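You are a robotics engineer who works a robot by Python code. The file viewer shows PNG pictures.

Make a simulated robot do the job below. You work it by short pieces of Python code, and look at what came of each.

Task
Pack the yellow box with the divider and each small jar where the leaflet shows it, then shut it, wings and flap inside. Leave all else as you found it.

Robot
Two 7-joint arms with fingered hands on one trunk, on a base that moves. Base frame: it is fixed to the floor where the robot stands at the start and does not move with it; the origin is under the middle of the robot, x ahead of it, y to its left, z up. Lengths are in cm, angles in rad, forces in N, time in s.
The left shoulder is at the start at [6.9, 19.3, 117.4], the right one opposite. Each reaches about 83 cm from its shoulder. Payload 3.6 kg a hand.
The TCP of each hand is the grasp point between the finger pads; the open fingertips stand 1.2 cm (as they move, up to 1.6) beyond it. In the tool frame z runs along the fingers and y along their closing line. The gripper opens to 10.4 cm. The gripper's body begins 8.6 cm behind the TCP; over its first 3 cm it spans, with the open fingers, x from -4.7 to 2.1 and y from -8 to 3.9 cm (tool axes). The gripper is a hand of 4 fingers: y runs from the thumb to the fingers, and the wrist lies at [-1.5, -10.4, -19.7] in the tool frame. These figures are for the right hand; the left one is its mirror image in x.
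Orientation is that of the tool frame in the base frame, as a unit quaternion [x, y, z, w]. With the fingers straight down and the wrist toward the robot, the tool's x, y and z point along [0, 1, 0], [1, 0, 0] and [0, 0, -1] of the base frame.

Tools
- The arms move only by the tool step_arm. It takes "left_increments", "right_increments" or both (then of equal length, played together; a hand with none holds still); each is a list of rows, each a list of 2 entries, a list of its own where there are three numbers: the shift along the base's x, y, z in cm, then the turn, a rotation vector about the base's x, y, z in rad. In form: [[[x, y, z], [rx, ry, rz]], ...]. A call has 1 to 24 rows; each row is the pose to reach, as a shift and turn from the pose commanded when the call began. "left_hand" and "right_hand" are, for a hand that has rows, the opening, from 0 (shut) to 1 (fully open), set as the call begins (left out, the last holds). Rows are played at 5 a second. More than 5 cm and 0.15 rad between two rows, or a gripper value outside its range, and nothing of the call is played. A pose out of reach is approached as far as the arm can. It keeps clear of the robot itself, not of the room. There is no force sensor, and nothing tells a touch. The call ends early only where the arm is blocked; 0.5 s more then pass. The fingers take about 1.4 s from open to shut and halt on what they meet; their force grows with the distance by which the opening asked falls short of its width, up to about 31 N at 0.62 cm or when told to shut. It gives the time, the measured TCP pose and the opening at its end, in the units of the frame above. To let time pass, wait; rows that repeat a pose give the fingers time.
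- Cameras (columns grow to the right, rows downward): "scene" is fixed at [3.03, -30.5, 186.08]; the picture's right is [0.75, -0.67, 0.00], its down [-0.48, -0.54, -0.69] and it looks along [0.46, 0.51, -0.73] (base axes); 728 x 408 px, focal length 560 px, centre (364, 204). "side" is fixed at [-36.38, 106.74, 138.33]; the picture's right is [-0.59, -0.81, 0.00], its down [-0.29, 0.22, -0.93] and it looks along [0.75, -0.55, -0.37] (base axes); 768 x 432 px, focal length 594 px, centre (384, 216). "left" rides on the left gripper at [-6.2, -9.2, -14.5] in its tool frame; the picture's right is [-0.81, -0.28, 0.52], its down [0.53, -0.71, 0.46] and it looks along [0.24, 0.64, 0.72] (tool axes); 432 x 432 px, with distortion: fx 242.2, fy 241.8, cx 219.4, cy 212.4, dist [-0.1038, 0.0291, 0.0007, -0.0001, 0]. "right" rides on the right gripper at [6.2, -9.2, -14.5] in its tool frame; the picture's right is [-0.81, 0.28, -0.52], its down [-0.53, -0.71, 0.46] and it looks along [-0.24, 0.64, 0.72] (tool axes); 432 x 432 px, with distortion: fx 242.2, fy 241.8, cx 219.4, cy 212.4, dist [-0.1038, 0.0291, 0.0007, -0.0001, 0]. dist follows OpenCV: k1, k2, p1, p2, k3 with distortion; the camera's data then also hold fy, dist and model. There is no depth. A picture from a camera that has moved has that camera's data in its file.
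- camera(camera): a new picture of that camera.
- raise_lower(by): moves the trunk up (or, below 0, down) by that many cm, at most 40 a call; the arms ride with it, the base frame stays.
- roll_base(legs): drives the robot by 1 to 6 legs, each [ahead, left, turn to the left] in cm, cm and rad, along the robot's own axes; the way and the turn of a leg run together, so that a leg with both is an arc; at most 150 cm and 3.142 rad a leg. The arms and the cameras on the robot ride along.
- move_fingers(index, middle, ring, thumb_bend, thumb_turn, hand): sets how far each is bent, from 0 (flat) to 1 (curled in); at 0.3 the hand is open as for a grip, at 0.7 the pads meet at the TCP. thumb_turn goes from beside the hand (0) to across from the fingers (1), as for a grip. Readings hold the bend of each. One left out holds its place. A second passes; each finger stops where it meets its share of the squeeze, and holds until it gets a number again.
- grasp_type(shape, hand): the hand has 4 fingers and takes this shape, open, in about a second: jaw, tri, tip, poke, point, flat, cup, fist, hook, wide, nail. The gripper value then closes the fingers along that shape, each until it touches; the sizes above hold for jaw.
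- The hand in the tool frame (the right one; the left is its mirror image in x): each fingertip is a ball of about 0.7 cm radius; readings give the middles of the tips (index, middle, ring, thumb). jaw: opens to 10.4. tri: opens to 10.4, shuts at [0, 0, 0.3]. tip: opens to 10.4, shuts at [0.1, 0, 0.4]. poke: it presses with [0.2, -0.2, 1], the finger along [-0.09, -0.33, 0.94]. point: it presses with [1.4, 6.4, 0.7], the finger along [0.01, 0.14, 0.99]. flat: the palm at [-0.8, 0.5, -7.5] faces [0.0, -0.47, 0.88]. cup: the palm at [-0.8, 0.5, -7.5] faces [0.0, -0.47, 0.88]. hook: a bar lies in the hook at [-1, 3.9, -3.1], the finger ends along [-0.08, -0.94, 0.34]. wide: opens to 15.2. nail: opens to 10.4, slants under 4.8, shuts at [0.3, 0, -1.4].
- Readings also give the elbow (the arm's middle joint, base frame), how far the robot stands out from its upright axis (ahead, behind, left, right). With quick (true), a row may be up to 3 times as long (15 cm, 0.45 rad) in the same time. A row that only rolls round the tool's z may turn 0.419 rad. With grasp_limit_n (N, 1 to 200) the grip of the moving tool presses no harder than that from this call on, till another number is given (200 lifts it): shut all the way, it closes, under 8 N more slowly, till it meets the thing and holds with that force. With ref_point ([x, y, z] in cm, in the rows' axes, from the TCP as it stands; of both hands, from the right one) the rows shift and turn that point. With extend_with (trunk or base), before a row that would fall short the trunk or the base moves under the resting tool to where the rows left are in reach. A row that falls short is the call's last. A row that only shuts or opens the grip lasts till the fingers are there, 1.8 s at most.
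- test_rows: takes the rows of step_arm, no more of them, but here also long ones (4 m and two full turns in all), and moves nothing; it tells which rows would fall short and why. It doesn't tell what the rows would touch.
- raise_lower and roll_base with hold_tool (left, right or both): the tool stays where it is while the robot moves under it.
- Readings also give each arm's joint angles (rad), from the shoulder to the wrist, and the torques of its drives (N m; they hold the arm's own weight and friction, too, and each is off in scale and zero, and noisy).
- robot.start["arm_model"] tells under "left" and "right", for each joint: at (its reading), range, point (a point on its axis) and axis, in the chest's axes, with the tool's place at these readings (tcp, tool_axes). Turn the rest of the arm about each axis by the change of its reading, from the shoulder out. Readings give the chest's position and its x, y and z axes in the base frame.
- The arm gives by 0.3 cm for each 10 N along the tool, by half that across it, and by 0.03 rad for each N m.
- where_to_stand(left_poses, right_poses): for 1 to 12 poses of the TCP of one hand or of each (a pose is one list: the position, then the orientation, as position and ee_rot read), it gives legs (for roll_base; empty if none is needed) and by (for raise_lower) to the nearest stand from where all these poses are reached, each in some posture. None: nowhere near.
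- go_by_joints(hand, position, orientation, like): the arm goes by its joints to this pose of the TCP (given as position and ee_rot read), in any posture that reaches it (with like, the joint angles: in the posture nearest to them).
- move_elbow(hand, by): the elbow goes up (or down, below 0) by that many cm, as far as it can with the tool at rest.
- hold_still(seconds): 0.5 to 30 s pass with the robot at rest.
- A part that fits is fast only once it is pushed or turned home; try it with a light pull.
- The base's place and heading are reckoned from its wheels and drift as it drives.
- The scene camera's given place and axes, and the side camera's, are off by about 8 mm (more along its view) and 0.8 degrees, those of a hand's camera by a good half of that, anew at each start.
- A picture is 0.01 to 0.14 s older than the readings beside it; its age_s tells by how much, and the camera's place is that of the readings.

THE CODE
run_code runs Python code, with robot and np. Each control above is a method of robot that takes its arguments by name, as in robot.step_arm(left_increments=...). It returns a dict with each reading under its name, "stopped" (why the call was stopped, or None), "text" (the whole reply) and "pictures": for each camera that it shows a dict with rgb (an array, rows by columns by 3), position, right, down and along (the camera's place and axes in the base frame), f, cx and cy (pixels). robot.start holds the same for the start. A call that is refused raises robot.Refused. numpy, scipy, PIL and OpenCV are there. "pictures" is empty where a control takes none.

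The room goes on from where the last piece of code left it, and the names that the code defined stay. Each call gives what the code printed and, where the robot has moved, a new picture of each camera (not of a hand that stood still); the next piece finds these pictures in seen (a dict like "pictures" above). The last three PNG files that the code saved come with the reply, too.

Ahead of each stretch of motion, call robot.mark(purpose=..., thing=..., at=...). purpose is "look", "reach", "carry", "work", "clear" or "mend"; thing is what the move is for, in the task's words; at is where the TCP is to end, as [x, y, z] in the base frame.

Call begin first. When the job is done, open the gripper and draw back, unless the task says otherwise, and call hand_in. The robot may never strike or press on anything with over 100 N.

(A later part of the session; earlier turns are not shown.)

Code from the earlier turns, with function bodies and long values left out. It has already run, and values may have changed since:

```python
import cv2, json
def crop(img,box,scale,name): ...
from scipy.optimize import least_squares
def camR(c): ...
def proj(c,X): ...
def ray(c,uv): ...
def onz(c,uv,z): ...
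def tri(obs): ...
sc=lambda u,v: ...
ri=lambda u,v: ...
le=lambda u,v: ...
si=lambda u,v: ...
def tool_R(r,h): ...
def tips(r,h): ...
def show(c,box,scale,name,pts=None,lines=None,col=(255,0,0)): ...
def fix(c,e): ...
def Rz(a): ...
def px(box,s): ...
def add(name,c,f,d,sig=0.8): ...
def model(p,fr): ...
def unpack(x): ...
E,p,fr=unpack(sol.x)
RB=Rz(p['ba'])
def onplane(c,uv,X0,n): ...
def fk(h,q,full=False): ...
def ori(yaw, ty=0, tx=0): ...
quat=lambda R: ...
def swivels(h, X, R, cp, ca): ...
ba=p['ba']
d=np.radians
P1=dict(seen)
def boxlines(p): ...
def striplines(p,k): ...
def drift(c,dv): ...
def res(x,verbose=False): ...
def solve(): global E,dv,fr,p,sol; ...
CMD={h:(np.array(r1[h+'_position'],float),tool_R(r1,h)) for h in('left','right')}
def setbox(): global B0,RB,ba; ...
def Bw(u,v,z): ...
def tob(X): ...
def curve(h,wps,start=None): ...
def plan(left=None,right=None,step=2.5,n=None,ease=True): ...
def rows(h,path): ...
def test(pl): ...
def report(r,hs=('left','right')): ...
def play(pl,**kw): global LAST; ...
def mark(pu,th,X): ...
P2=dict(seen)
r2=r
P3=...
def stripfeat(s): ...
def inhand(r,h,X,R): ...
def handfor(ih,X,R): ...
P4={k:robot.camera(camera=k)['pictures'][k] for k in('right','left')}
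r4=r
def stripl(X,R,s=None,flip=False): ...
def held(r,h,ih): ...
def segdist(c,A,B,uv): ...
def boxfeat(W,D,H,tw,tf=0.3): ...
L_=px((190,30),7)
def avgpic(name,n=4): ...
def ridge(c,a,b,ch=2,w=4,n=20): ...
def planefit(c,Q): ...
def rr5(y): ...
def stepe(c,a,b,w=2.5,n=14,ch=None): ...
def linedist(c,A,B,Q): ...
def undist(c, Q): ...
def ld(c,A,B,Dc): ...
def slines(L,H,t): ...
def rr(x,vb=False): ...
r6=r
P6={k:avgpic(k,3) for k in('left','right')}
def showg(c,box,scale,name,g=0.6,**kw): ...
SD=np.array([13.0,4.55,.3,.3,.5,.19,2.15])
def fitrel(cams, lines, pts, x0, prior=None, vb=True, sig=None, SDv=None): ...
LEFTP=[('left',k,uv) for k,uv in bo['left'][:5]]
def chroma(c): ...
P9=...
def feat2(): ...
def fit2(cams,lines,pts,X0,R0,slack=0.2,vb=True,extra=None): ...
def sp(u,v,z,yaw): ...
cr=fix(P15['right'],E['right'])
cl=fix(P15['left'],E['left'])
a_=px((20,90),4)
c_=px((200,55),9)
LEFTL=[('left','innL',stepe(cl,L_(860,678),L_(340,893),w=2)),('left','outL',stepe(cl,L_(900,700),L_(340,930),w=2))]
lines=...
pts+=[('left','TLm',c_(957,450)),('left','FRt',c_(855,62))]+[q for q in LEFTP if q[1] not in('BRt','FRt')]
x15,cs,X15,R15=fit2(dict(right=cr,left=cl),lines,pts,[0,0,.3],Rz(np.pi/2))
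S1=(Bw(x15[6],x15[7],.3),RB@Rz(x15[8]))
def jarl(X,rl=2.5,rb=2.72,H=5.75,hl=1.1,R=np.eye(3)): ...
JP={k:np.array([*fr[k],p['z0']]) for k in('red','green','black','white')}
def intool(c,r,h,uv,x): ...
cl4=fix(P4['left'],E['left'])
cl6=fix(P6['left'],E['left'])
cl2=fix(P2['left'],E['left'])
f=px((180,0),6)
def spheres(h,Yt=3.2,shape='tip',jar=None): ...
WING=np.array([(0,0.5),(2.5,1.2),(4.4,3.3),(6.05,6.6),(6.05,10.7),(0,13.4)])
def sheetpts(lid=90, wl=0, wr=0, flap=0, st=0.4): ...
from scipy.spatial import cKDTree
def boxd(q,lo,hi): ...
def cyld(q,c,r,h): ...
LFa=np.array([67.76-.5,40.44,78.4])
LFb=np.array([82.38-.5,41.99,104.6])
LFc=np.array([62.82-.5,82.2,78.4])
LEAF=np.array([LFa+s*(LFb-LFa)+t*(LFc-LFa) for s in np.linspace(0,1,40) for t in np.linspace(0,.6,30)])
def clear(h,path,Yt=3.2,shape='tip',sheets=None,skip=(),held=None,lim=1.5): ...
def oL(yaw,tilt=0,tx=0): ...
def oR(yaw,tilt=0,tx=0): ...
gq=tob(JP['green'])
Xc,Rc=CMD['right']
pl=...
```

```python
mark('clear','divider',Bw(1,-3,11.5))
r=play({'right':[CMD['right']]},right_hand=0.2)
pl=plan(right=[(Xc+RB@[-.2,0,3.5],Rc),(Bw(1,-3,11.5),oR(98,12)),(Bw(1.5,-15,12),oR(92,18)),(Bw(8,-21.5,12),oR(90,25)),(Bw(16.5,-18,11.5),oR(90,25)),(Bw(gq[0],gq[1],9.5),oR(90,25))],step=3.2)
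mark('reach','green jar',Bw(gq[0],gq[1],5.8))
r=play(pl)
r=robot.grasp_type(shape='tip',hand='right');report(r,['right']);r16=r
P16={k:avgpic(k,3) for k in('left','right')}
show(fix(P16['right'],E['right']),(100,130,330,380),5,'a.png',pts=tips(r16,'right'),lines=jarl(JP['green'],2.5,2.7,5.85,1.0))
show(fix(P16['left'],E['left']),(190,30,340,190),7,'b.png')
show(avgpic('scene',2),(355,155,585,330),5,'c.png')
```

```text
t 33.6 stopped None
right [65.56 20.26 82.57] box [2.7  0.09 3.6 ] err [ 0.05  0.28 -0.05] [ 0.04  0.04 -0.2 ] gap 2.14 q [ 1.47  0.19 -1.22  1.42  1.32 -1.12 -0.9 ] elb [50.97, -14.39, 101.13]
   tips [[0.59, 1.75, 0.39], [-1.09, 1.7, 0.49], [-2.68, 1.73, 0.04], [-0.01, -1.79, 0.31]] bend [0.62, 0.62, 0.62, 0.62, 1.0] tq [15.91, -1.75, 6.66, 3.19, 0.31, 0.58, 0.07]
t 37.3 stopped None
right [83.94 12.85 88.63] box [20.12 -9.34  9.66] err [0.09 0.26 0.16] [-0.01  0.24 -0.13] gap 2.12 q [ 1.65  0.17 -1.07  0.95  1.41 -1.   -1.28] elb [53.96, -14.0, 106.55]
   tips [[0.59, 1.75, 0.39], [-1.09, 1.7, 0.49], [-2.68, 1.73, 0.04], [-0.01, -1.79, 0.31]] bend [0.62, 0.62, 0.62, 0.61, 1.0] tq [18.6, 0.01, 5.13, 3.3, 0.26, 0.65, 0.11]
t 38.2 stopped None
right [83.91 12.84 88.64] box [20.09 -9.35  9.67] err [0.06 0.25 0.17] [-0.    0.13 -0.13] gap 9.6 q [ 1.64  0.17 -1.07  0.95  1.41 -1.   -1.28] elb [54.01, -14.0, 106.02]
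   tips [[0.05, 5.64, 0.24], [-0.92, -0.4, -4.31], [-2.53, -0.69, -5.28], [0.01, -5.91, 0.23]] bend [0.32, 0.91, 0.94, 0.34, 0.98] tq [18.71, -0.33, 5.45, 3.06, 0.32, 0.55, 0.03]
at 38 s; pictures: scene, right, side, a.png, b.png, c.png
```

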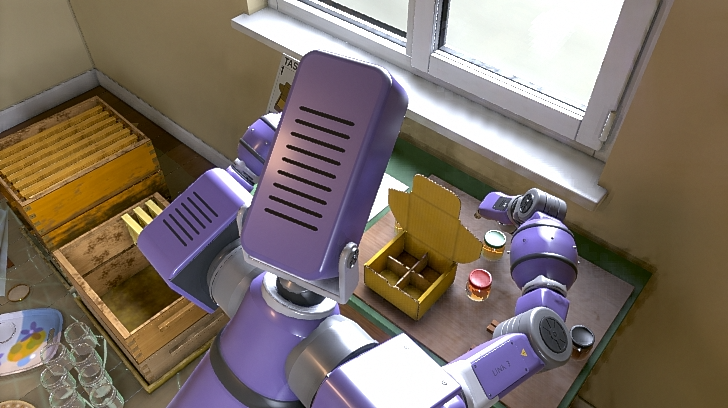

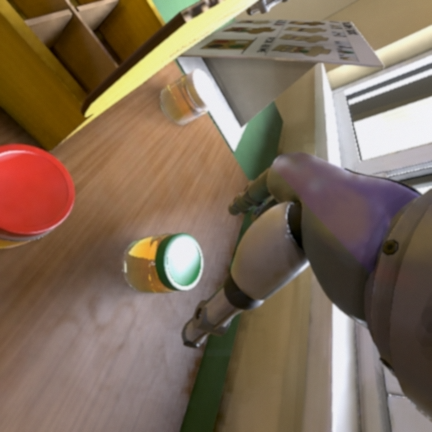

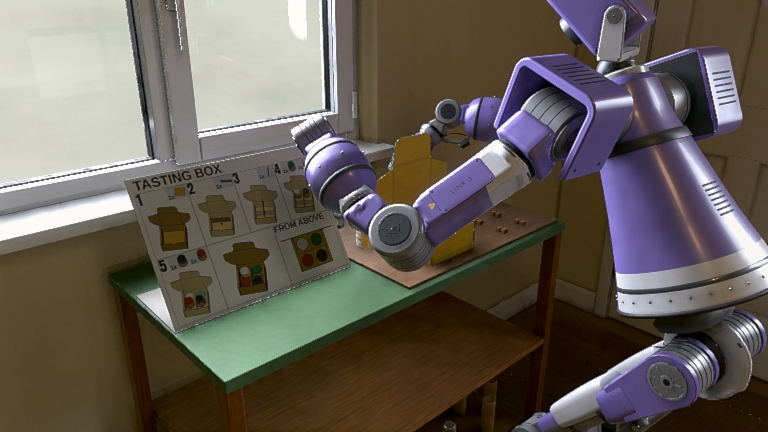

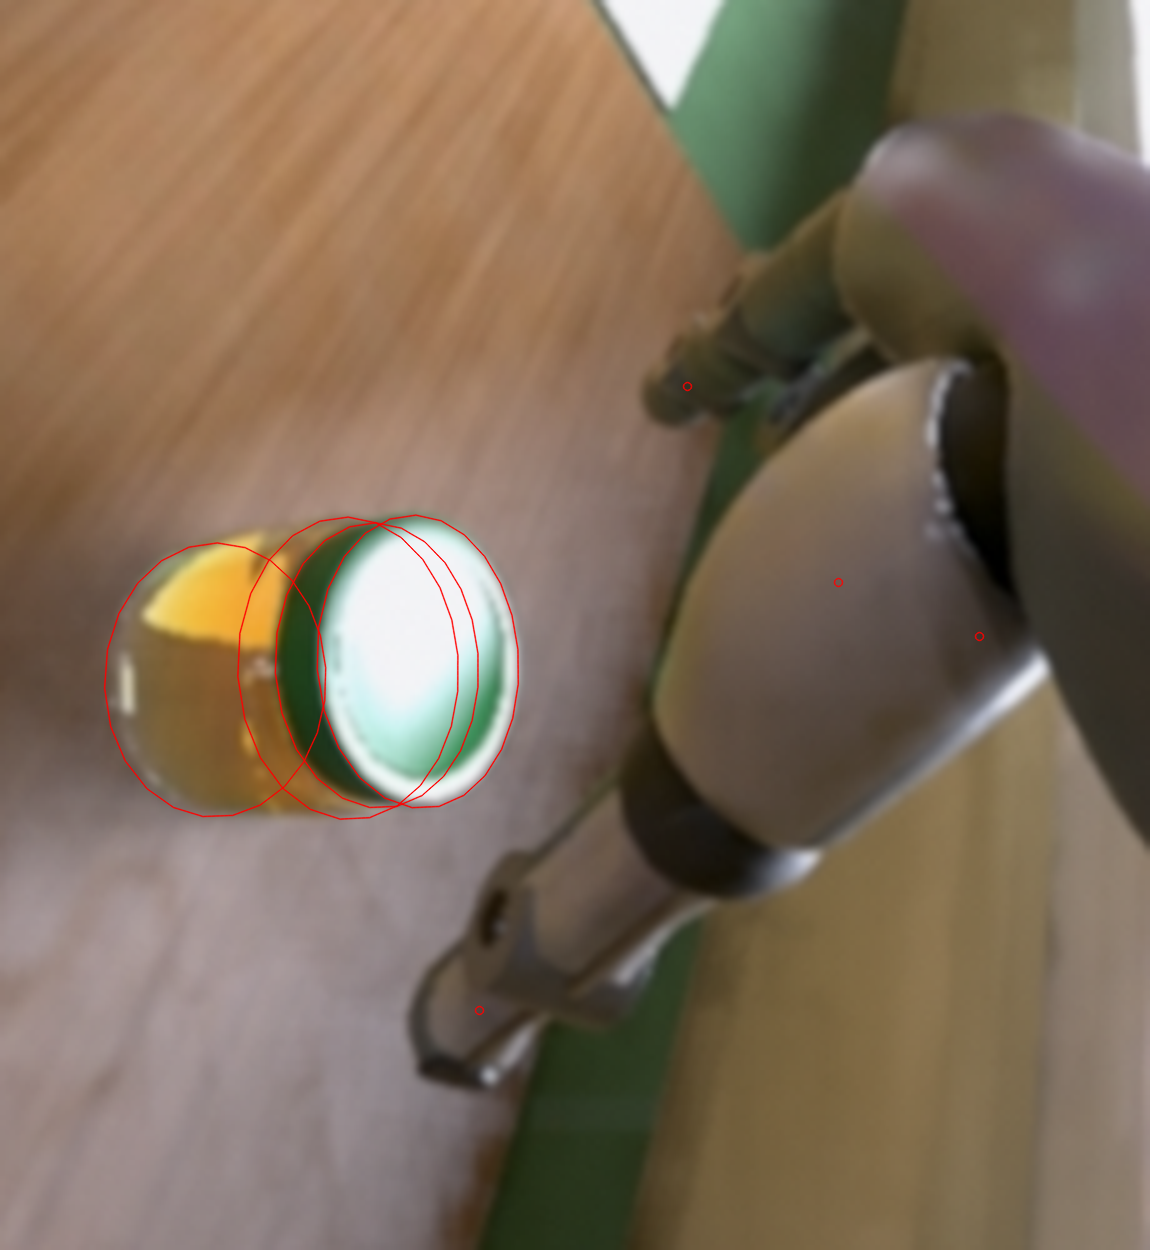

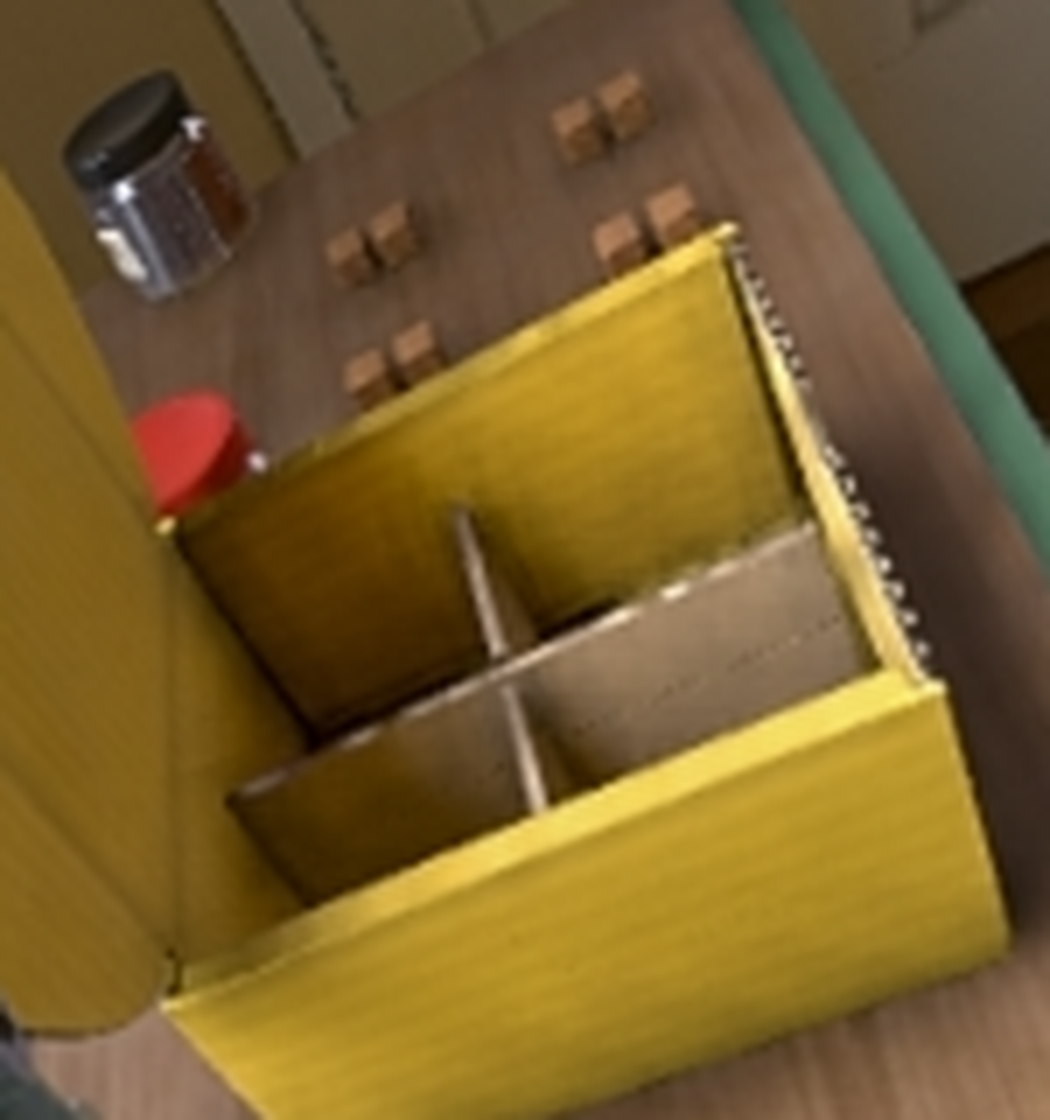

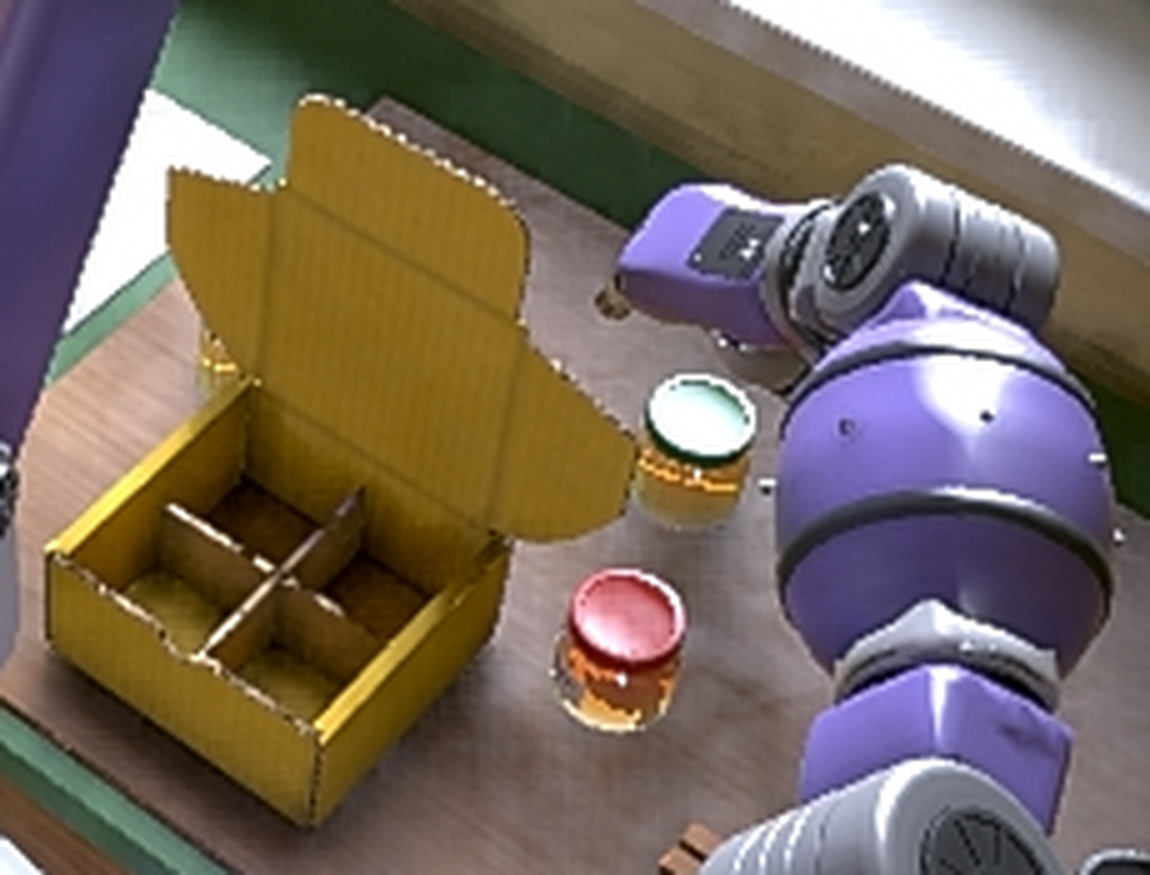

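```python
def errof(r,h): return np.array(r[h+'_position'])-CMD[h][0]
Rg=oR(90,25);PIN=np.array([0.05,0,0.36])
Xg=JP['green']+[0,0,5.4]-Rg@PIN-0.8*errof(r16,'right')
r=play(plan(right=[(Xg,Rg)],n=5),right_hand=0.66)
ra=r;Pa=avgpic('right',2)
show(fix(Pa,E['right']),(120,170,300,340),6,'a.png',pts=tips(ra,'right'),lines=jarl(JP['green'],2.5,2.7,5.85,1.0))
print(tob(tips(ra,'right')))
```

```text
t 39.7 stopped None
right [83.75 12.58 84.55] box [19.9  -9.59  5.58] err [ 0.06  0.2  -0.04] [ 0.11  0.14 -0.1 ] gap 6.79 q [ 1.58  0.15 -1.06  0.89  1.41 -0.95 -1.36] elb [53.23, -13.24, 104.39]
   tips [[0.04, 4.13, 0.4], [-0.92, -0.44, -4.75], [-2.45, -0.76, -5.47], [-0.05, -4.16, 0.27]] bend [0.44, 0.93, 0.95, 0.42, 1.0] tq [19.41, -0.76, 5.41, 3.17, 0.4, 0.61, 0.05]
[[ 20.04  -5.46   5.21]
 [ 18.74 -10.04  10.27]
 [ 19.82 -10.36  11.57]
 [ 20.06 -13.75   5.34]]
at 40 s; pictures: scene, right, side, a.png
```

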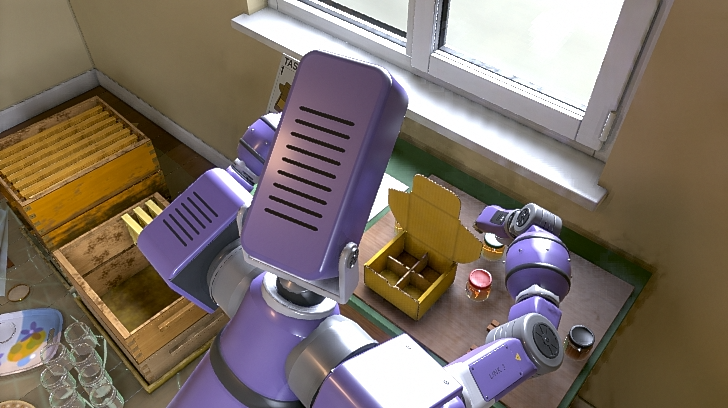

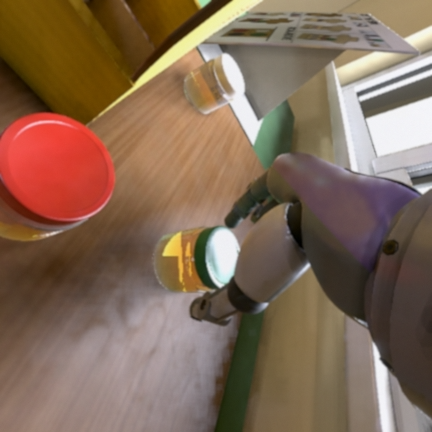

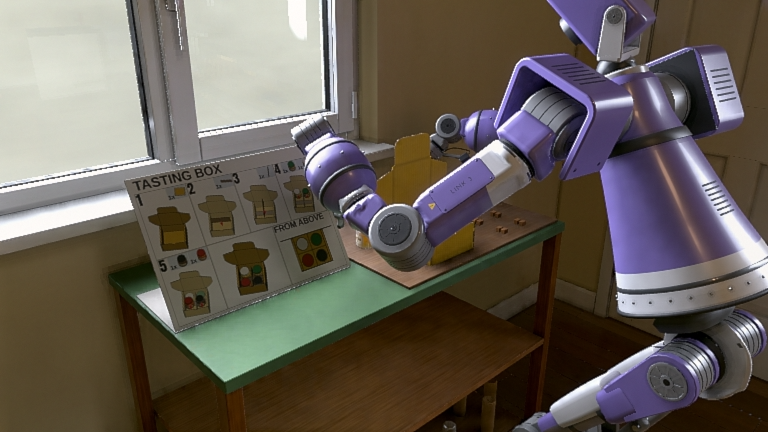

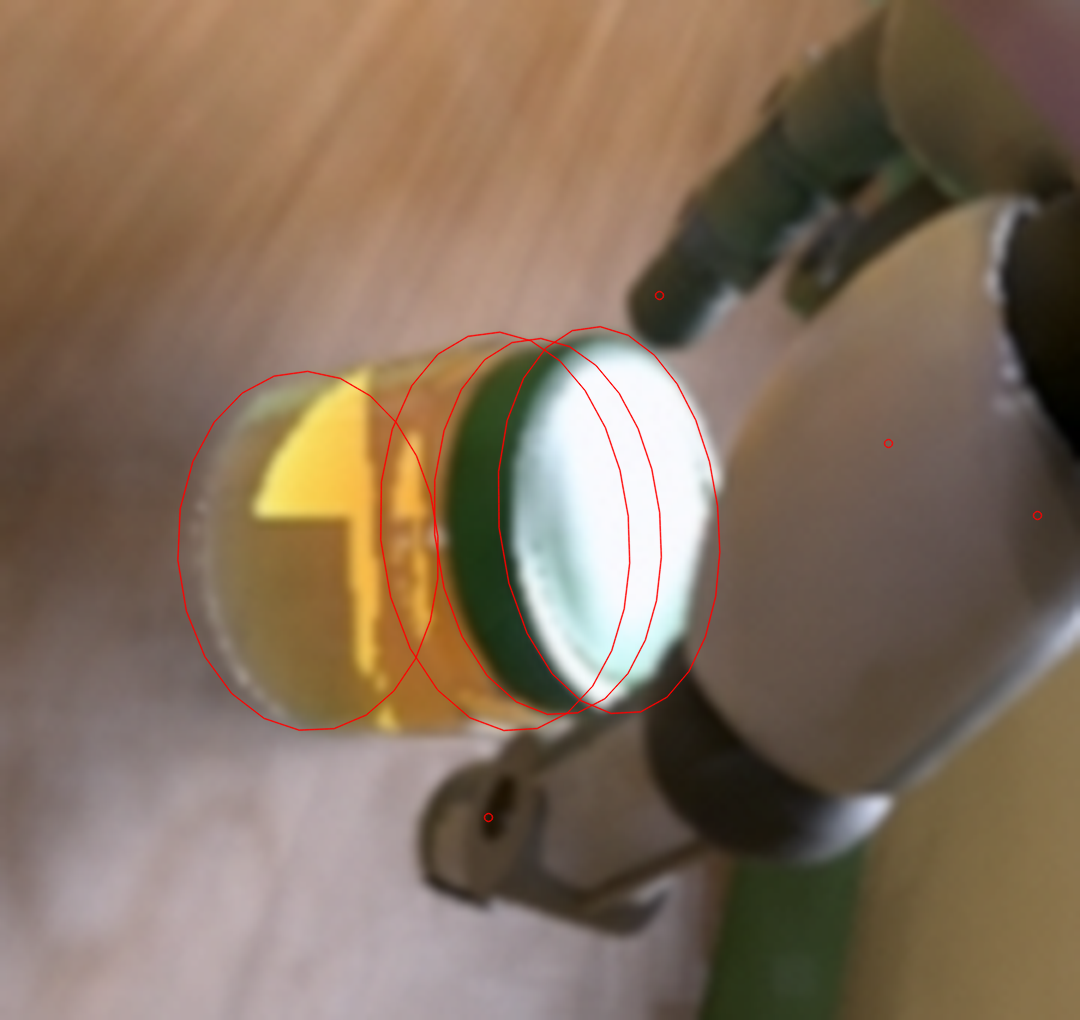

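```python
Xg2=CMD['right'][0]+RB@[0.06,0,0.18]
r=play({'right':[(Xg2,Rg)]*4},right_hand=0.0,grasp_limit_n=12)
rb=r;Pb=avgpic('right',2);print(tob(tips(rb,'right')))
mark('carry','green jar',Bw(3.25,-3.05,6.0))
r=play(plan(right=[(Xg2+[0,0,1.0],Rg),(Xg2+RB@[0,-1.0,3.5],Rg)],n=4))
rc=r;Pc=avgpic('right',2)
IHJ=inhand(rb,'right',JP['green'],RB)
show(fix(Pb,E['right']),(120,170,300,340),6,'a.png',pts=tips(rb,'right'),lines=jarl(JP['green'],2.5,2.7,5.85,1.0))
Xj,Rj=held(rc,'right',IHJ)
show(fix(Pc,E['right']),(120,170,300,340),6,'b.png',pts=tips(rc,'right'),lines=jarl(Xj,2.5,2.7,5.85,1.0,Rj))
```

```text
t 41.0 stopped None
right [83.69 12.6  84.96] box [19.85 -9.56  5.99] err [-0.06  0.22  0.19] [ 0.11  0.14 -0.1 ] gap 4.92 q [ 1.59  0.15 -1.06  0.9   1.41 -0.95 -1.35] elb [53.18, -13.46, 104.86]
   tips [[0.0, 3.16, 0.38], [-0.92, -0.44, -4.75], [-2.45, -0.76, -5.47], [0.03, -3.19, 0.31]] bend [0.51, 0.93, 0.95, 0.51, 1.0] tq [18.72, 0.19, 5.09, 3.28, 0.33, 0.52, 0.05]
[[ 20.01  -6.4    5.65]
 [ 18.68 -10.01  10.68]
 [ 19.77 -10.33  11.98]
 [ 19.94 -12.75   5.69]]
t 42.3 stopped None
right [83.8  11.59 88.29] box [ 19.84 -10.58   9.32] err [-0.07  0.2   0.02] [-0.12  0.12 -0.15] gap 1.44 q [ 1.62  0.2  -1.05  0.98  1.4  -1.02 -1.29] elb [53.82, -14.93, 105.72]
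   tips [[0.03, 1.6, 0.46], [-0.78, -0.4, -4.65], [-2.53, -0.7, -5.68], [0.01, -1.62, 0.32]] bend [0.62, 0.93, 0.95, 0.65, 1.0] tq [18.91, -0.43, 5.45, 3.03, 0.34, 0.55, 0.08]
at 43 s; pictures: scene, right, side, a.png, b.png
```

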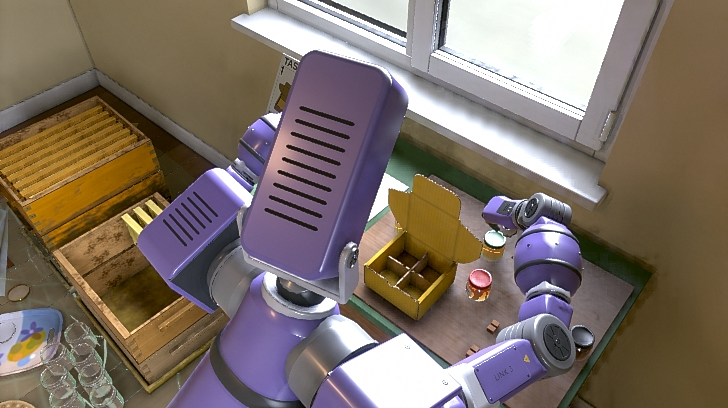

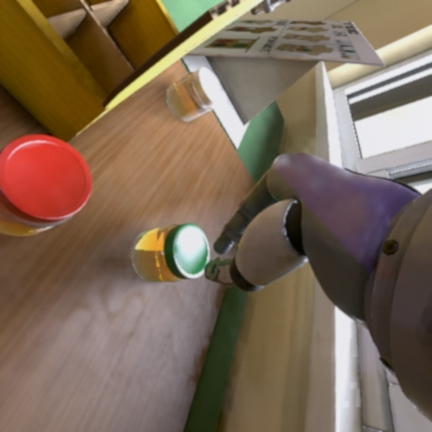

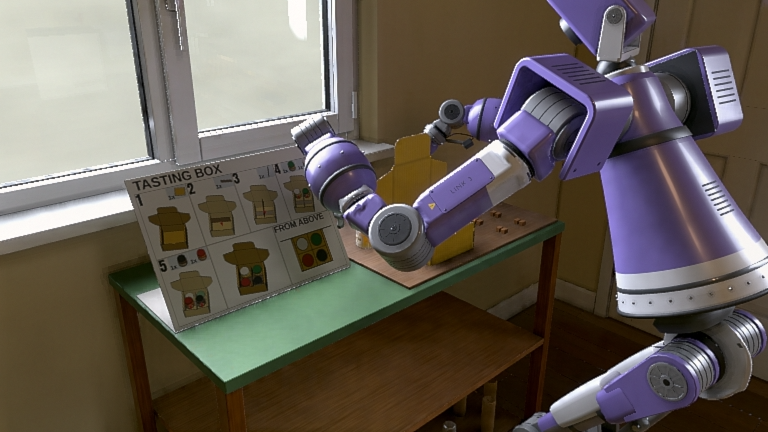

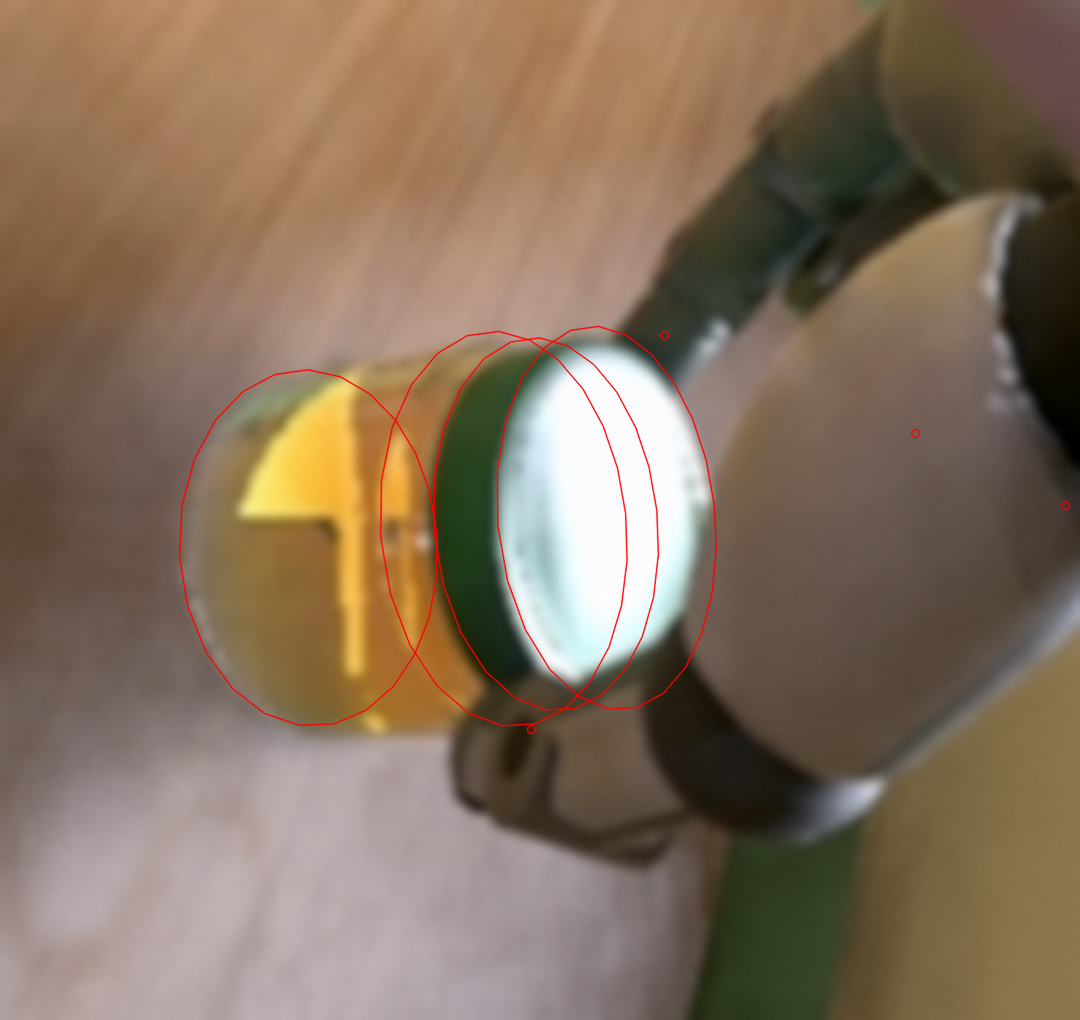

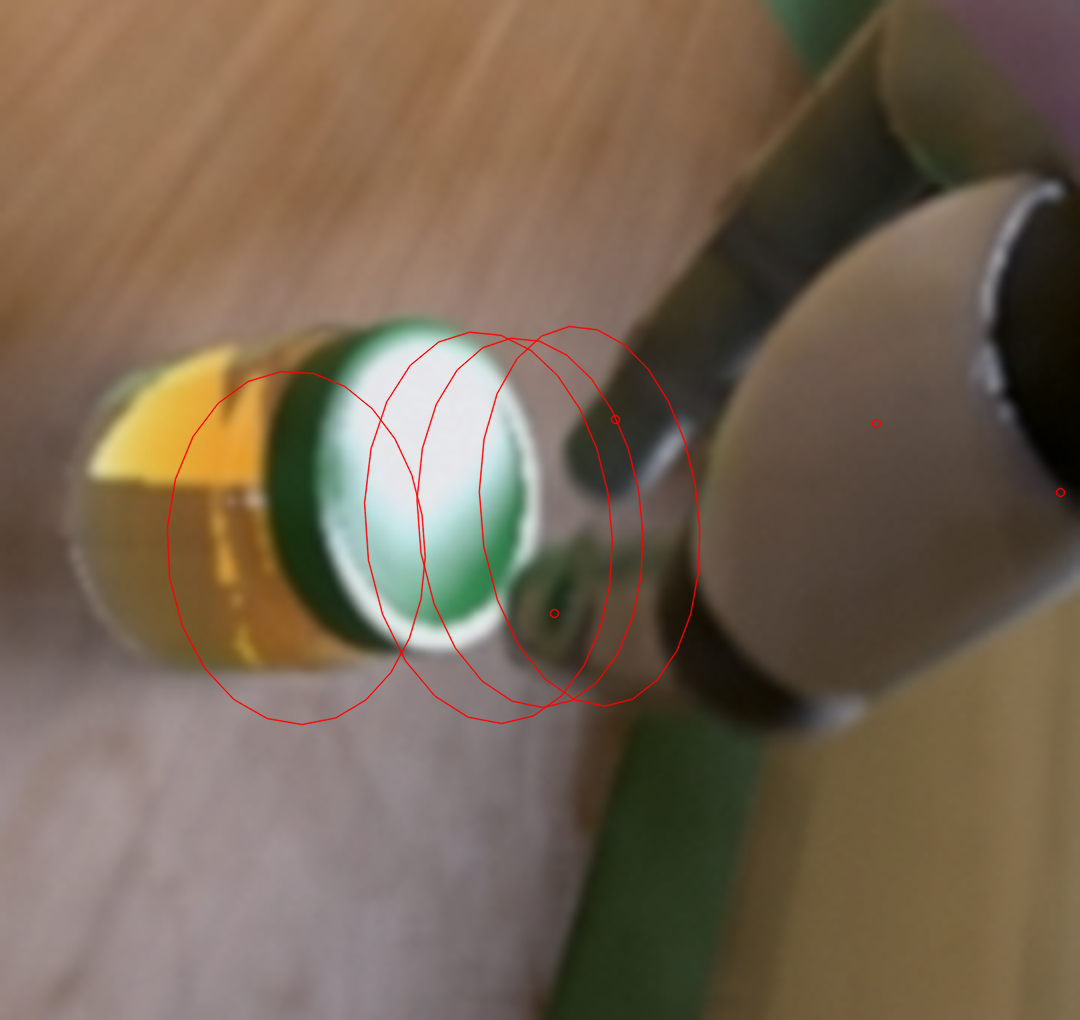

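```python
def fitcircle(c,Q,z,X0,rad=None):
    # Q: pixels on a level circle at height z
    W=np.array([onz(c,q,z)[:2] for q in Q])
    f=lambda x:np.linalg.norm(W-x[:2],axis=1)-(x[2] if rad is None else rad)
    s=least_squares(f,[X0[0],X0[1],2.5],loss='soft_l1',f_scale=.05);return s.x,np.abs(s.fun).mean()
def rimpts(c,X,z,rad,angs,w=3,ch=None):
    out=[];im=c['rgb'].astype(float);ctr=proj(c,[X[0],X[1],z])[0]
    for a in angs:
        q=proj(c,[X[0]+rad*np.cos(a),X[1]+rad*np.sin(a),z])[0];q2=proj(c,[X[0]+rad*np.cos(a+.05),X[1]+rad*np.sin(a+.05),z])[0]
        t=(q2-q)/np.linalg.norm(q2-q);out.append(stepe(c,q-.01*t,q+.01*t,w=w,n=1,ch=ch)[0])
    return np.array(out)
Pc=avgpic('right',3);cc=fix(Pc,E['right']);f=px((120,170),6)
Q=[f(*v) for v in((415,318),(470,338),(520,410),(541,500),(530,570),(480,636),(440,650),(385,625),(340,560),(316,470),(328,385),(365,335))]
x,e=fitcircle(cc,Q,p['z0']+5.8,JP['green']);print(x,e,JP['green'])
c16=fix(P16['right'],E['right']);f2=px((100,130),5)
Q=[f2(*v) for v in((415,514),(470,540),(508,595),(521,660),(505,745),(470,792),(425,806),(375,782),(335,725),(318,655),(330,580),(365,532))]
print(fitcircle(c16,Q,p['z0']+5.8,JP['green']))
Xn=np.array([x[0],x[1],p['z0']])
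show(cc,(120,190,260,310),8,'a.png',lines=jarl(Xn,2.5,2.7,5.85,1.0))
show(avgpic('scene',2),(455,215,535,310),10,'c.png')
print(robot.camera(camera='right')['text'][:900])
```

```text
[83.92 12.57  2.48] 0.04268457339372522 [83.85 12.59 78.97]
(array([83.92, 12.69,  2.51]), np.float64(0.03050201596328746))
taken
at 43 s; pictures: a.png, c.png
```

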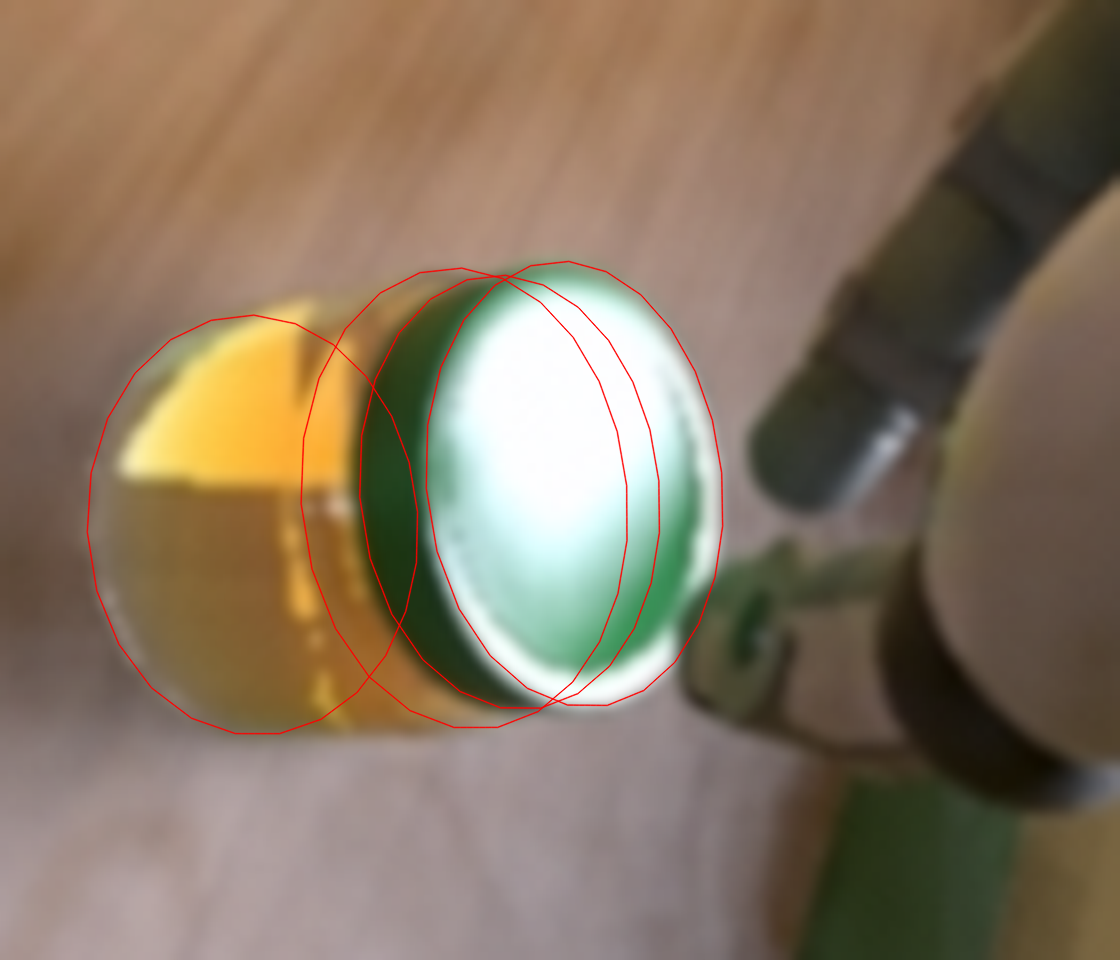

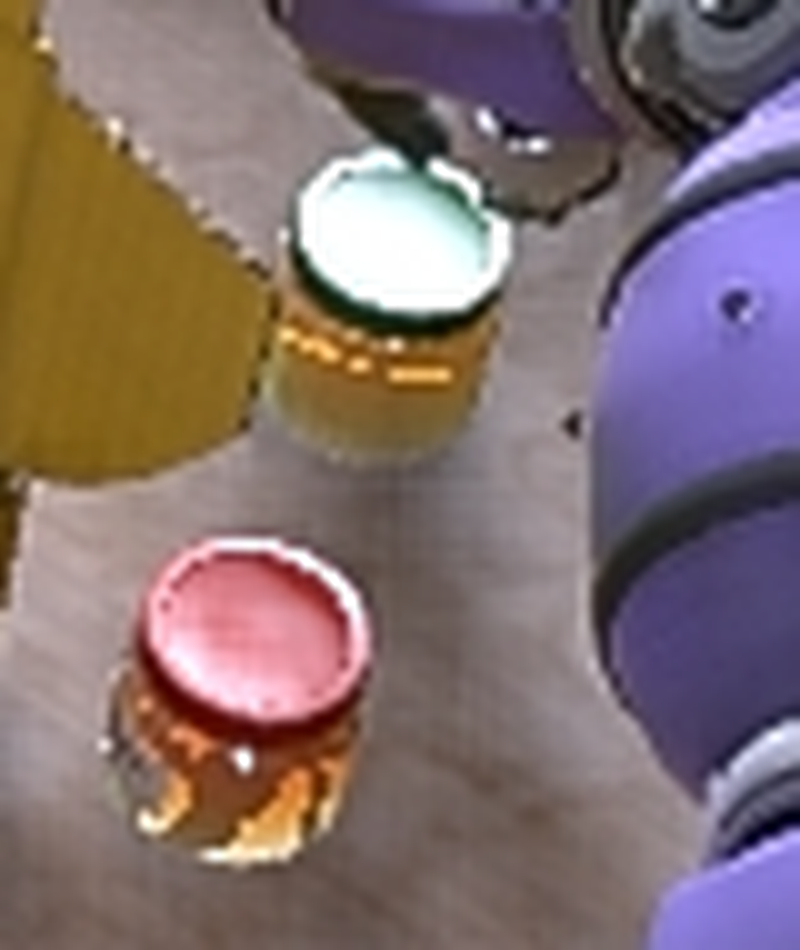

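```python
JP['green']=np.array([83.9,12.62,p['z0']])
mark('mend','green jar',JP['green']+[0,0,5.4])
Xg=JP['green']+[0,0,5.05]-Rg@PIN-np.array([0.0,0.2,0.05])
path=[(Xg+RB@[0,-.6,3.8],Rg),(Xg+RB@[0,-.2,3.4],Rg),(Xg+[0,0,2.8],Rg),(Xg+[0,0,2.0],Rg),(Xg+[0,0,1.0],Rg),(Xg+[0,0,.3],Rg),(Xg,Rg)]
r=play({'right':path},right_hand=0.66);print(tob(tips(r,'right')))
r=play({'right':[CMD['right']]},right_hand=0.0,grasp_limit_n=16)
rb=r;Pb=avgpic('right',2);print(tob(tips(rb,'right')))
show(fix(Pb,E['right']),(120,170,300,340),6,'a.png',pts=tips(rb,'right'),lines=jarl(JP['green'],2.5,2.7,5.85,1.0))
```

```text
t 44.5 stopped None
right [83.74 12.42 84.37] box [19.88 -9.75  5.4 ] err [-0.05  0.01  0.05] [-0.12  0.12 -0.15] gap 6.79 q [ 1.59  0.15 -1.08  0.88  1.42 -0.94 -1.37] elb [53.3, -13.29, 104.44]
   tips [[0.02, 4.05, 0.35], [-0.81, -0.4, -4.66], [-2.53, -0.7, -5.68], [-0.06, -4.16, 0.28]] bend [0.44, 0.93, 0.95, 0.43, 1.0] tq [19.21, -0.9, 5.39, 3.03, 0.44, 0.41, 0.03]
[[ 20.02  -5.7    5.06]
 [ 18.65 -10.13   9.97]
 [ 19.78 -10.43  11.62]
 [ 20.04 -13.91   5.18]]
t 46.6 stopped None
right [83.78 12.44 84.39] box [19.92 -9.73  5.42] err [-0.01  0.03  0.07] [ 0.02  0.13 -0.24] gap 4.35 q [ 1.59  0.15 -1.08  0.88  1.42 -0.94 -1.37] elb [52.87, -13.41, 104.32]
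   tips [[0.07, 3.04, 0.39], [-0.89, -0.32, -5.23], [-2.5, -0.66, -5.97], [-0.05, -2.91, 0.38]] bend [0.52, 0.96, 0.98, 0.54, 1.0] tq [18.33, -0.5, 5.41, 3.38, 0.37, 0.37, 0.09]
[[ 20.03  -6.69   5.04]
 [ 18.52 -10.05  10.54]
 [ 19.67 -10.39  11.88]
 [ 20.11 -12.64   5.09]]
at 47 s; pictures: scene, right, side, a.png
```

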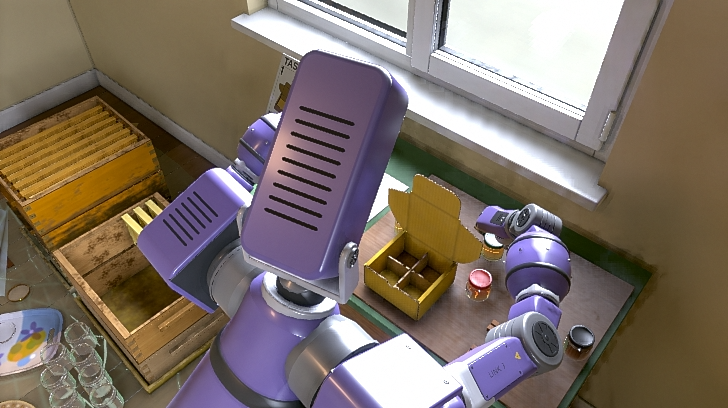

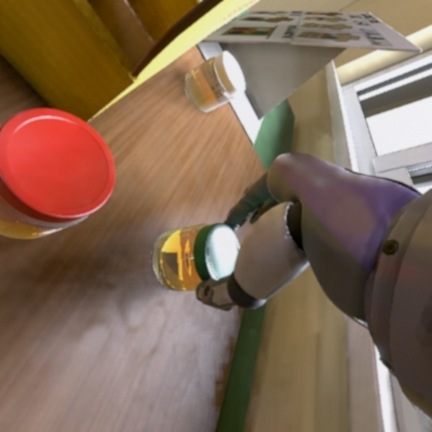

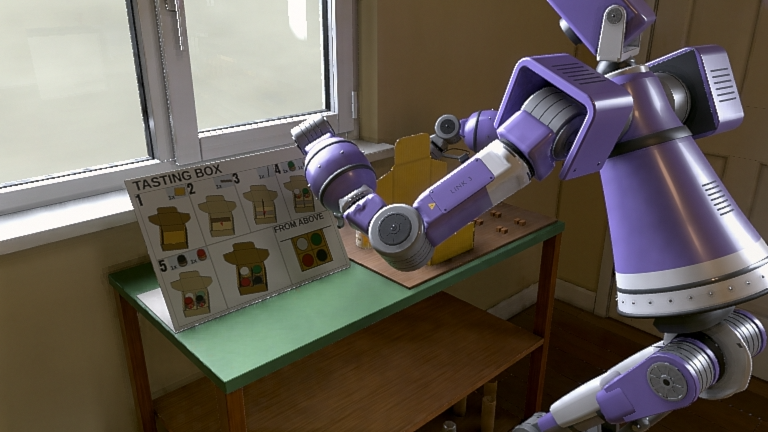

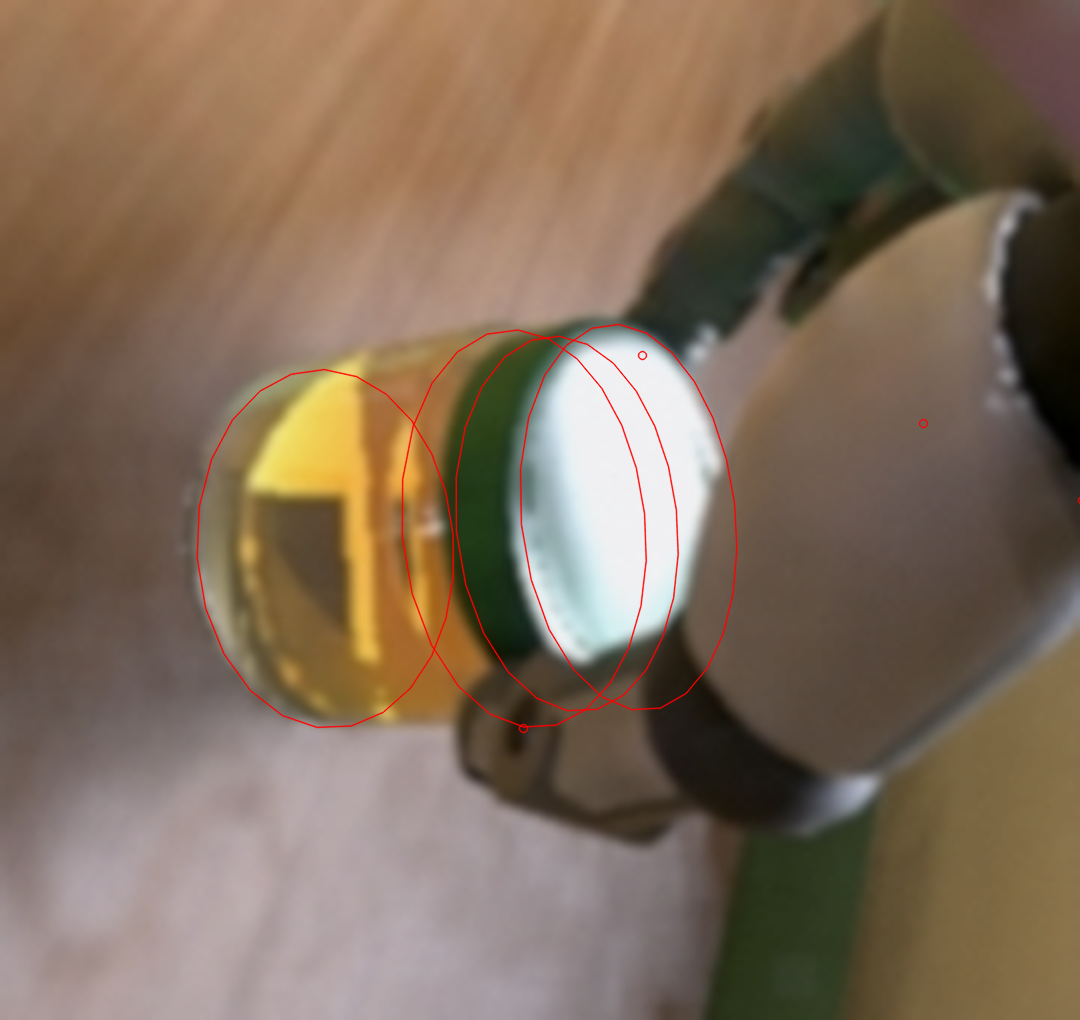

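```python
mark('carry','green jar',Bw(3.25,-3.05,6.0))
r=play({'right':[(Xg+[0,0,.5],Rg),(Xg+RB@[0,-.1,1.3],Rg),(Xg+RB@[0,-.3,2.0],Rg)]})
rc=r;Pc=avgpic('right',2)
IHJ=inhand(rb,'right',JP['green'],RB);Xj,Rj=held(rc,'right',IHJ)
show(fix(Pc,E['right']),(120,170,300,340),6,'b.png',pts=tips(rc,'right'),lines=jarl(Xj,2.5,2.7,5.85,1.0,Rj))
```

```text
t 47.7 stopped None
right [83.78 12.21 86.13] box [19.89 -9.96  7.16] err [-0.05  0.1  -0.19] [-0.11  0.01 -0.16] gap 4.15 q [ 1.61  0.17 -1.07  0.93  1.42 -0.98 -1.32] elb [53.34, -14.04, 105.34]
   tips [[0.03, 3.02, 0.35], [-0.82, -0.27, -5.91], [-2.47, -0.38, -6.49], [0.14, -2.87, 0.28]] bend [0.52, 1.0, 1.0, 0.55, 1.0] tq [20.89, 0.08, 6.03, 3.83, 0.42, 0.68, 0.07]
at 48 s; pictures: scene, right, side, b.png
```

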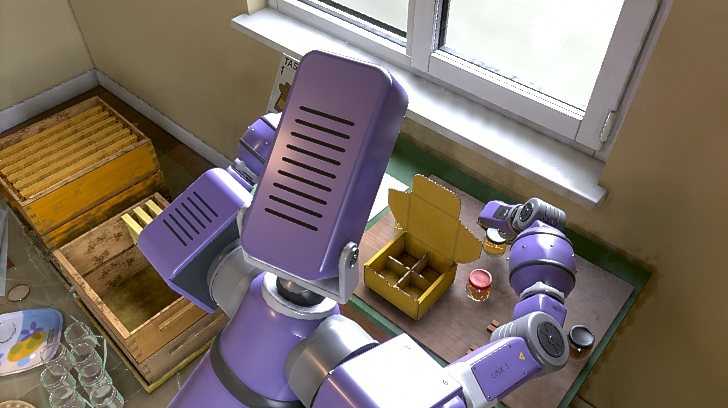

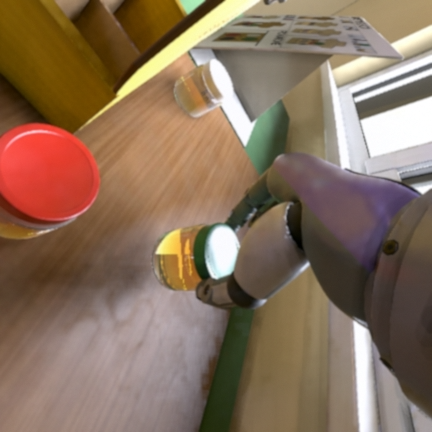

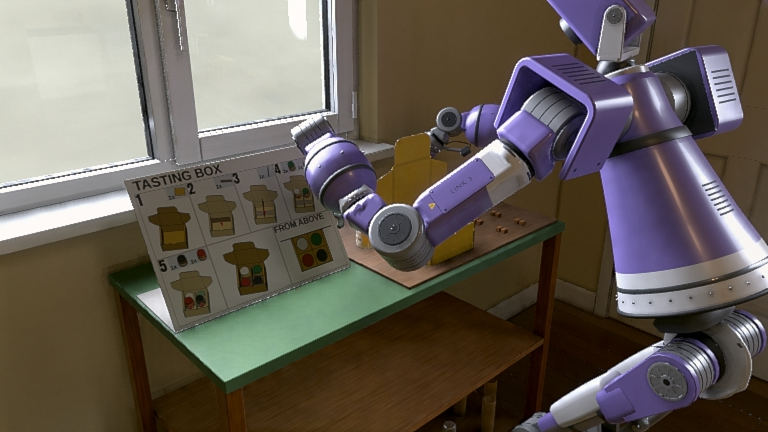

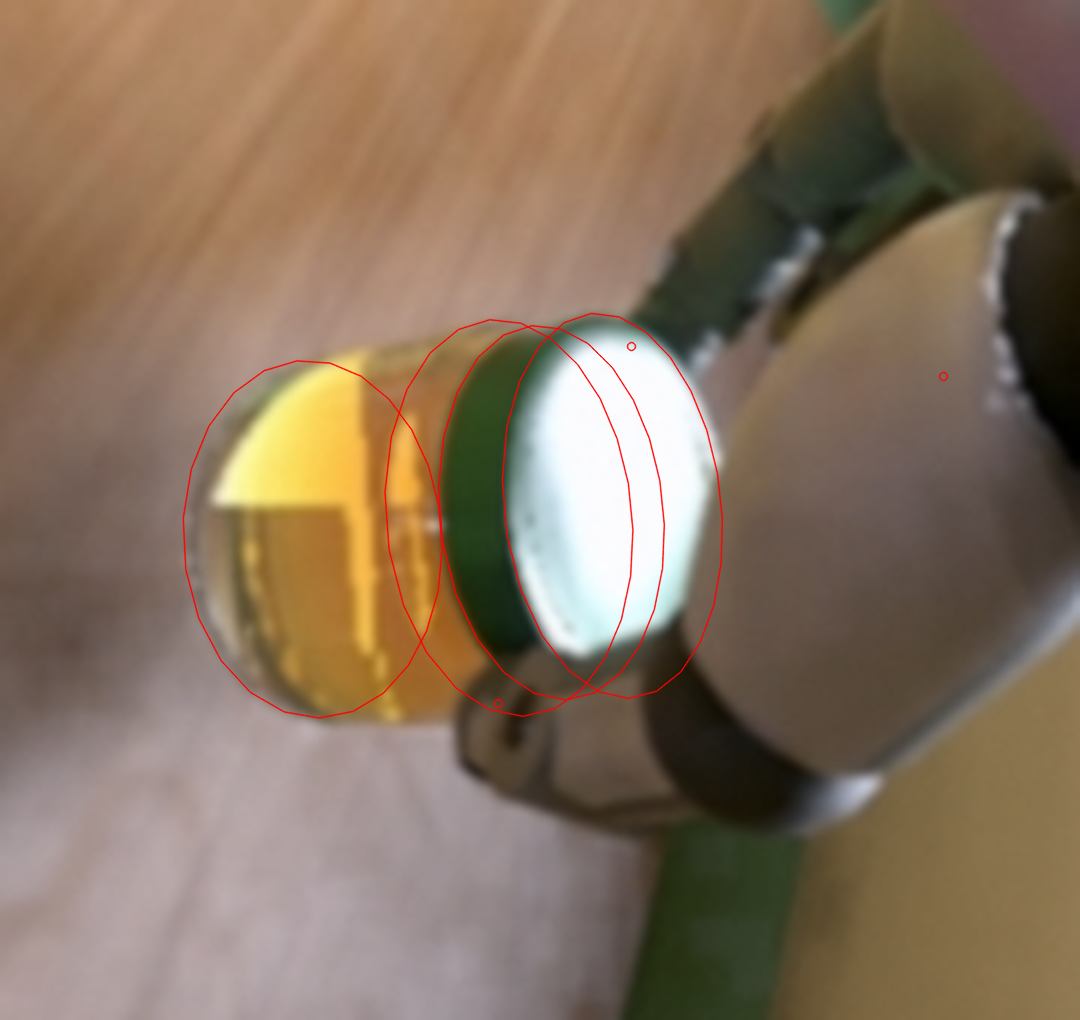

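```python
def jp(ih,u,v,z,yaw,R=None): return handfor(ih,Bw(u,v,z),RB@(np.eye(3) if R is None else R)@Rz(d(yaw)))
pl=plan(right=[jp(IHJ,19,-13,6,0),jp(IHJ,14.5,-20,8.6,0),jp(IHJ,5,-21,9,-8),jp(IHJ,0.3,-13,9,-25),jp(IHJ,1.5,-5.5,8.6,-41),jp(IHJ,3.0,-3.1,7.7,-45)],step=2.6)
print(len(pl['right']));clear('right',pl['right'],3.0,skip=('green',),held=IHJ,lim=2.5)
t=robot.test_rows(right_increments=rows('right',pl['right']))['text'];print(t)
```

```text
17
right {'lid': (1.01, 'jar', 16), 'wingR': (2.23, 'jar', 16), 'flap': (1.07, 'rMCP', 16), 'wallR': (1.31, 'jar', 15), 'wallB': (1.39, 'jar', 16)}
every row is in reach
right fingertips at the last pose, as now bent (base frame): [[68.0, 19.4, 91.7], [64.5, 18.1, 97.8], [65.3, 17.2, 99.1], [64.2, 14.9, 91.8]]
at 48 s; pictures: scene, side
```

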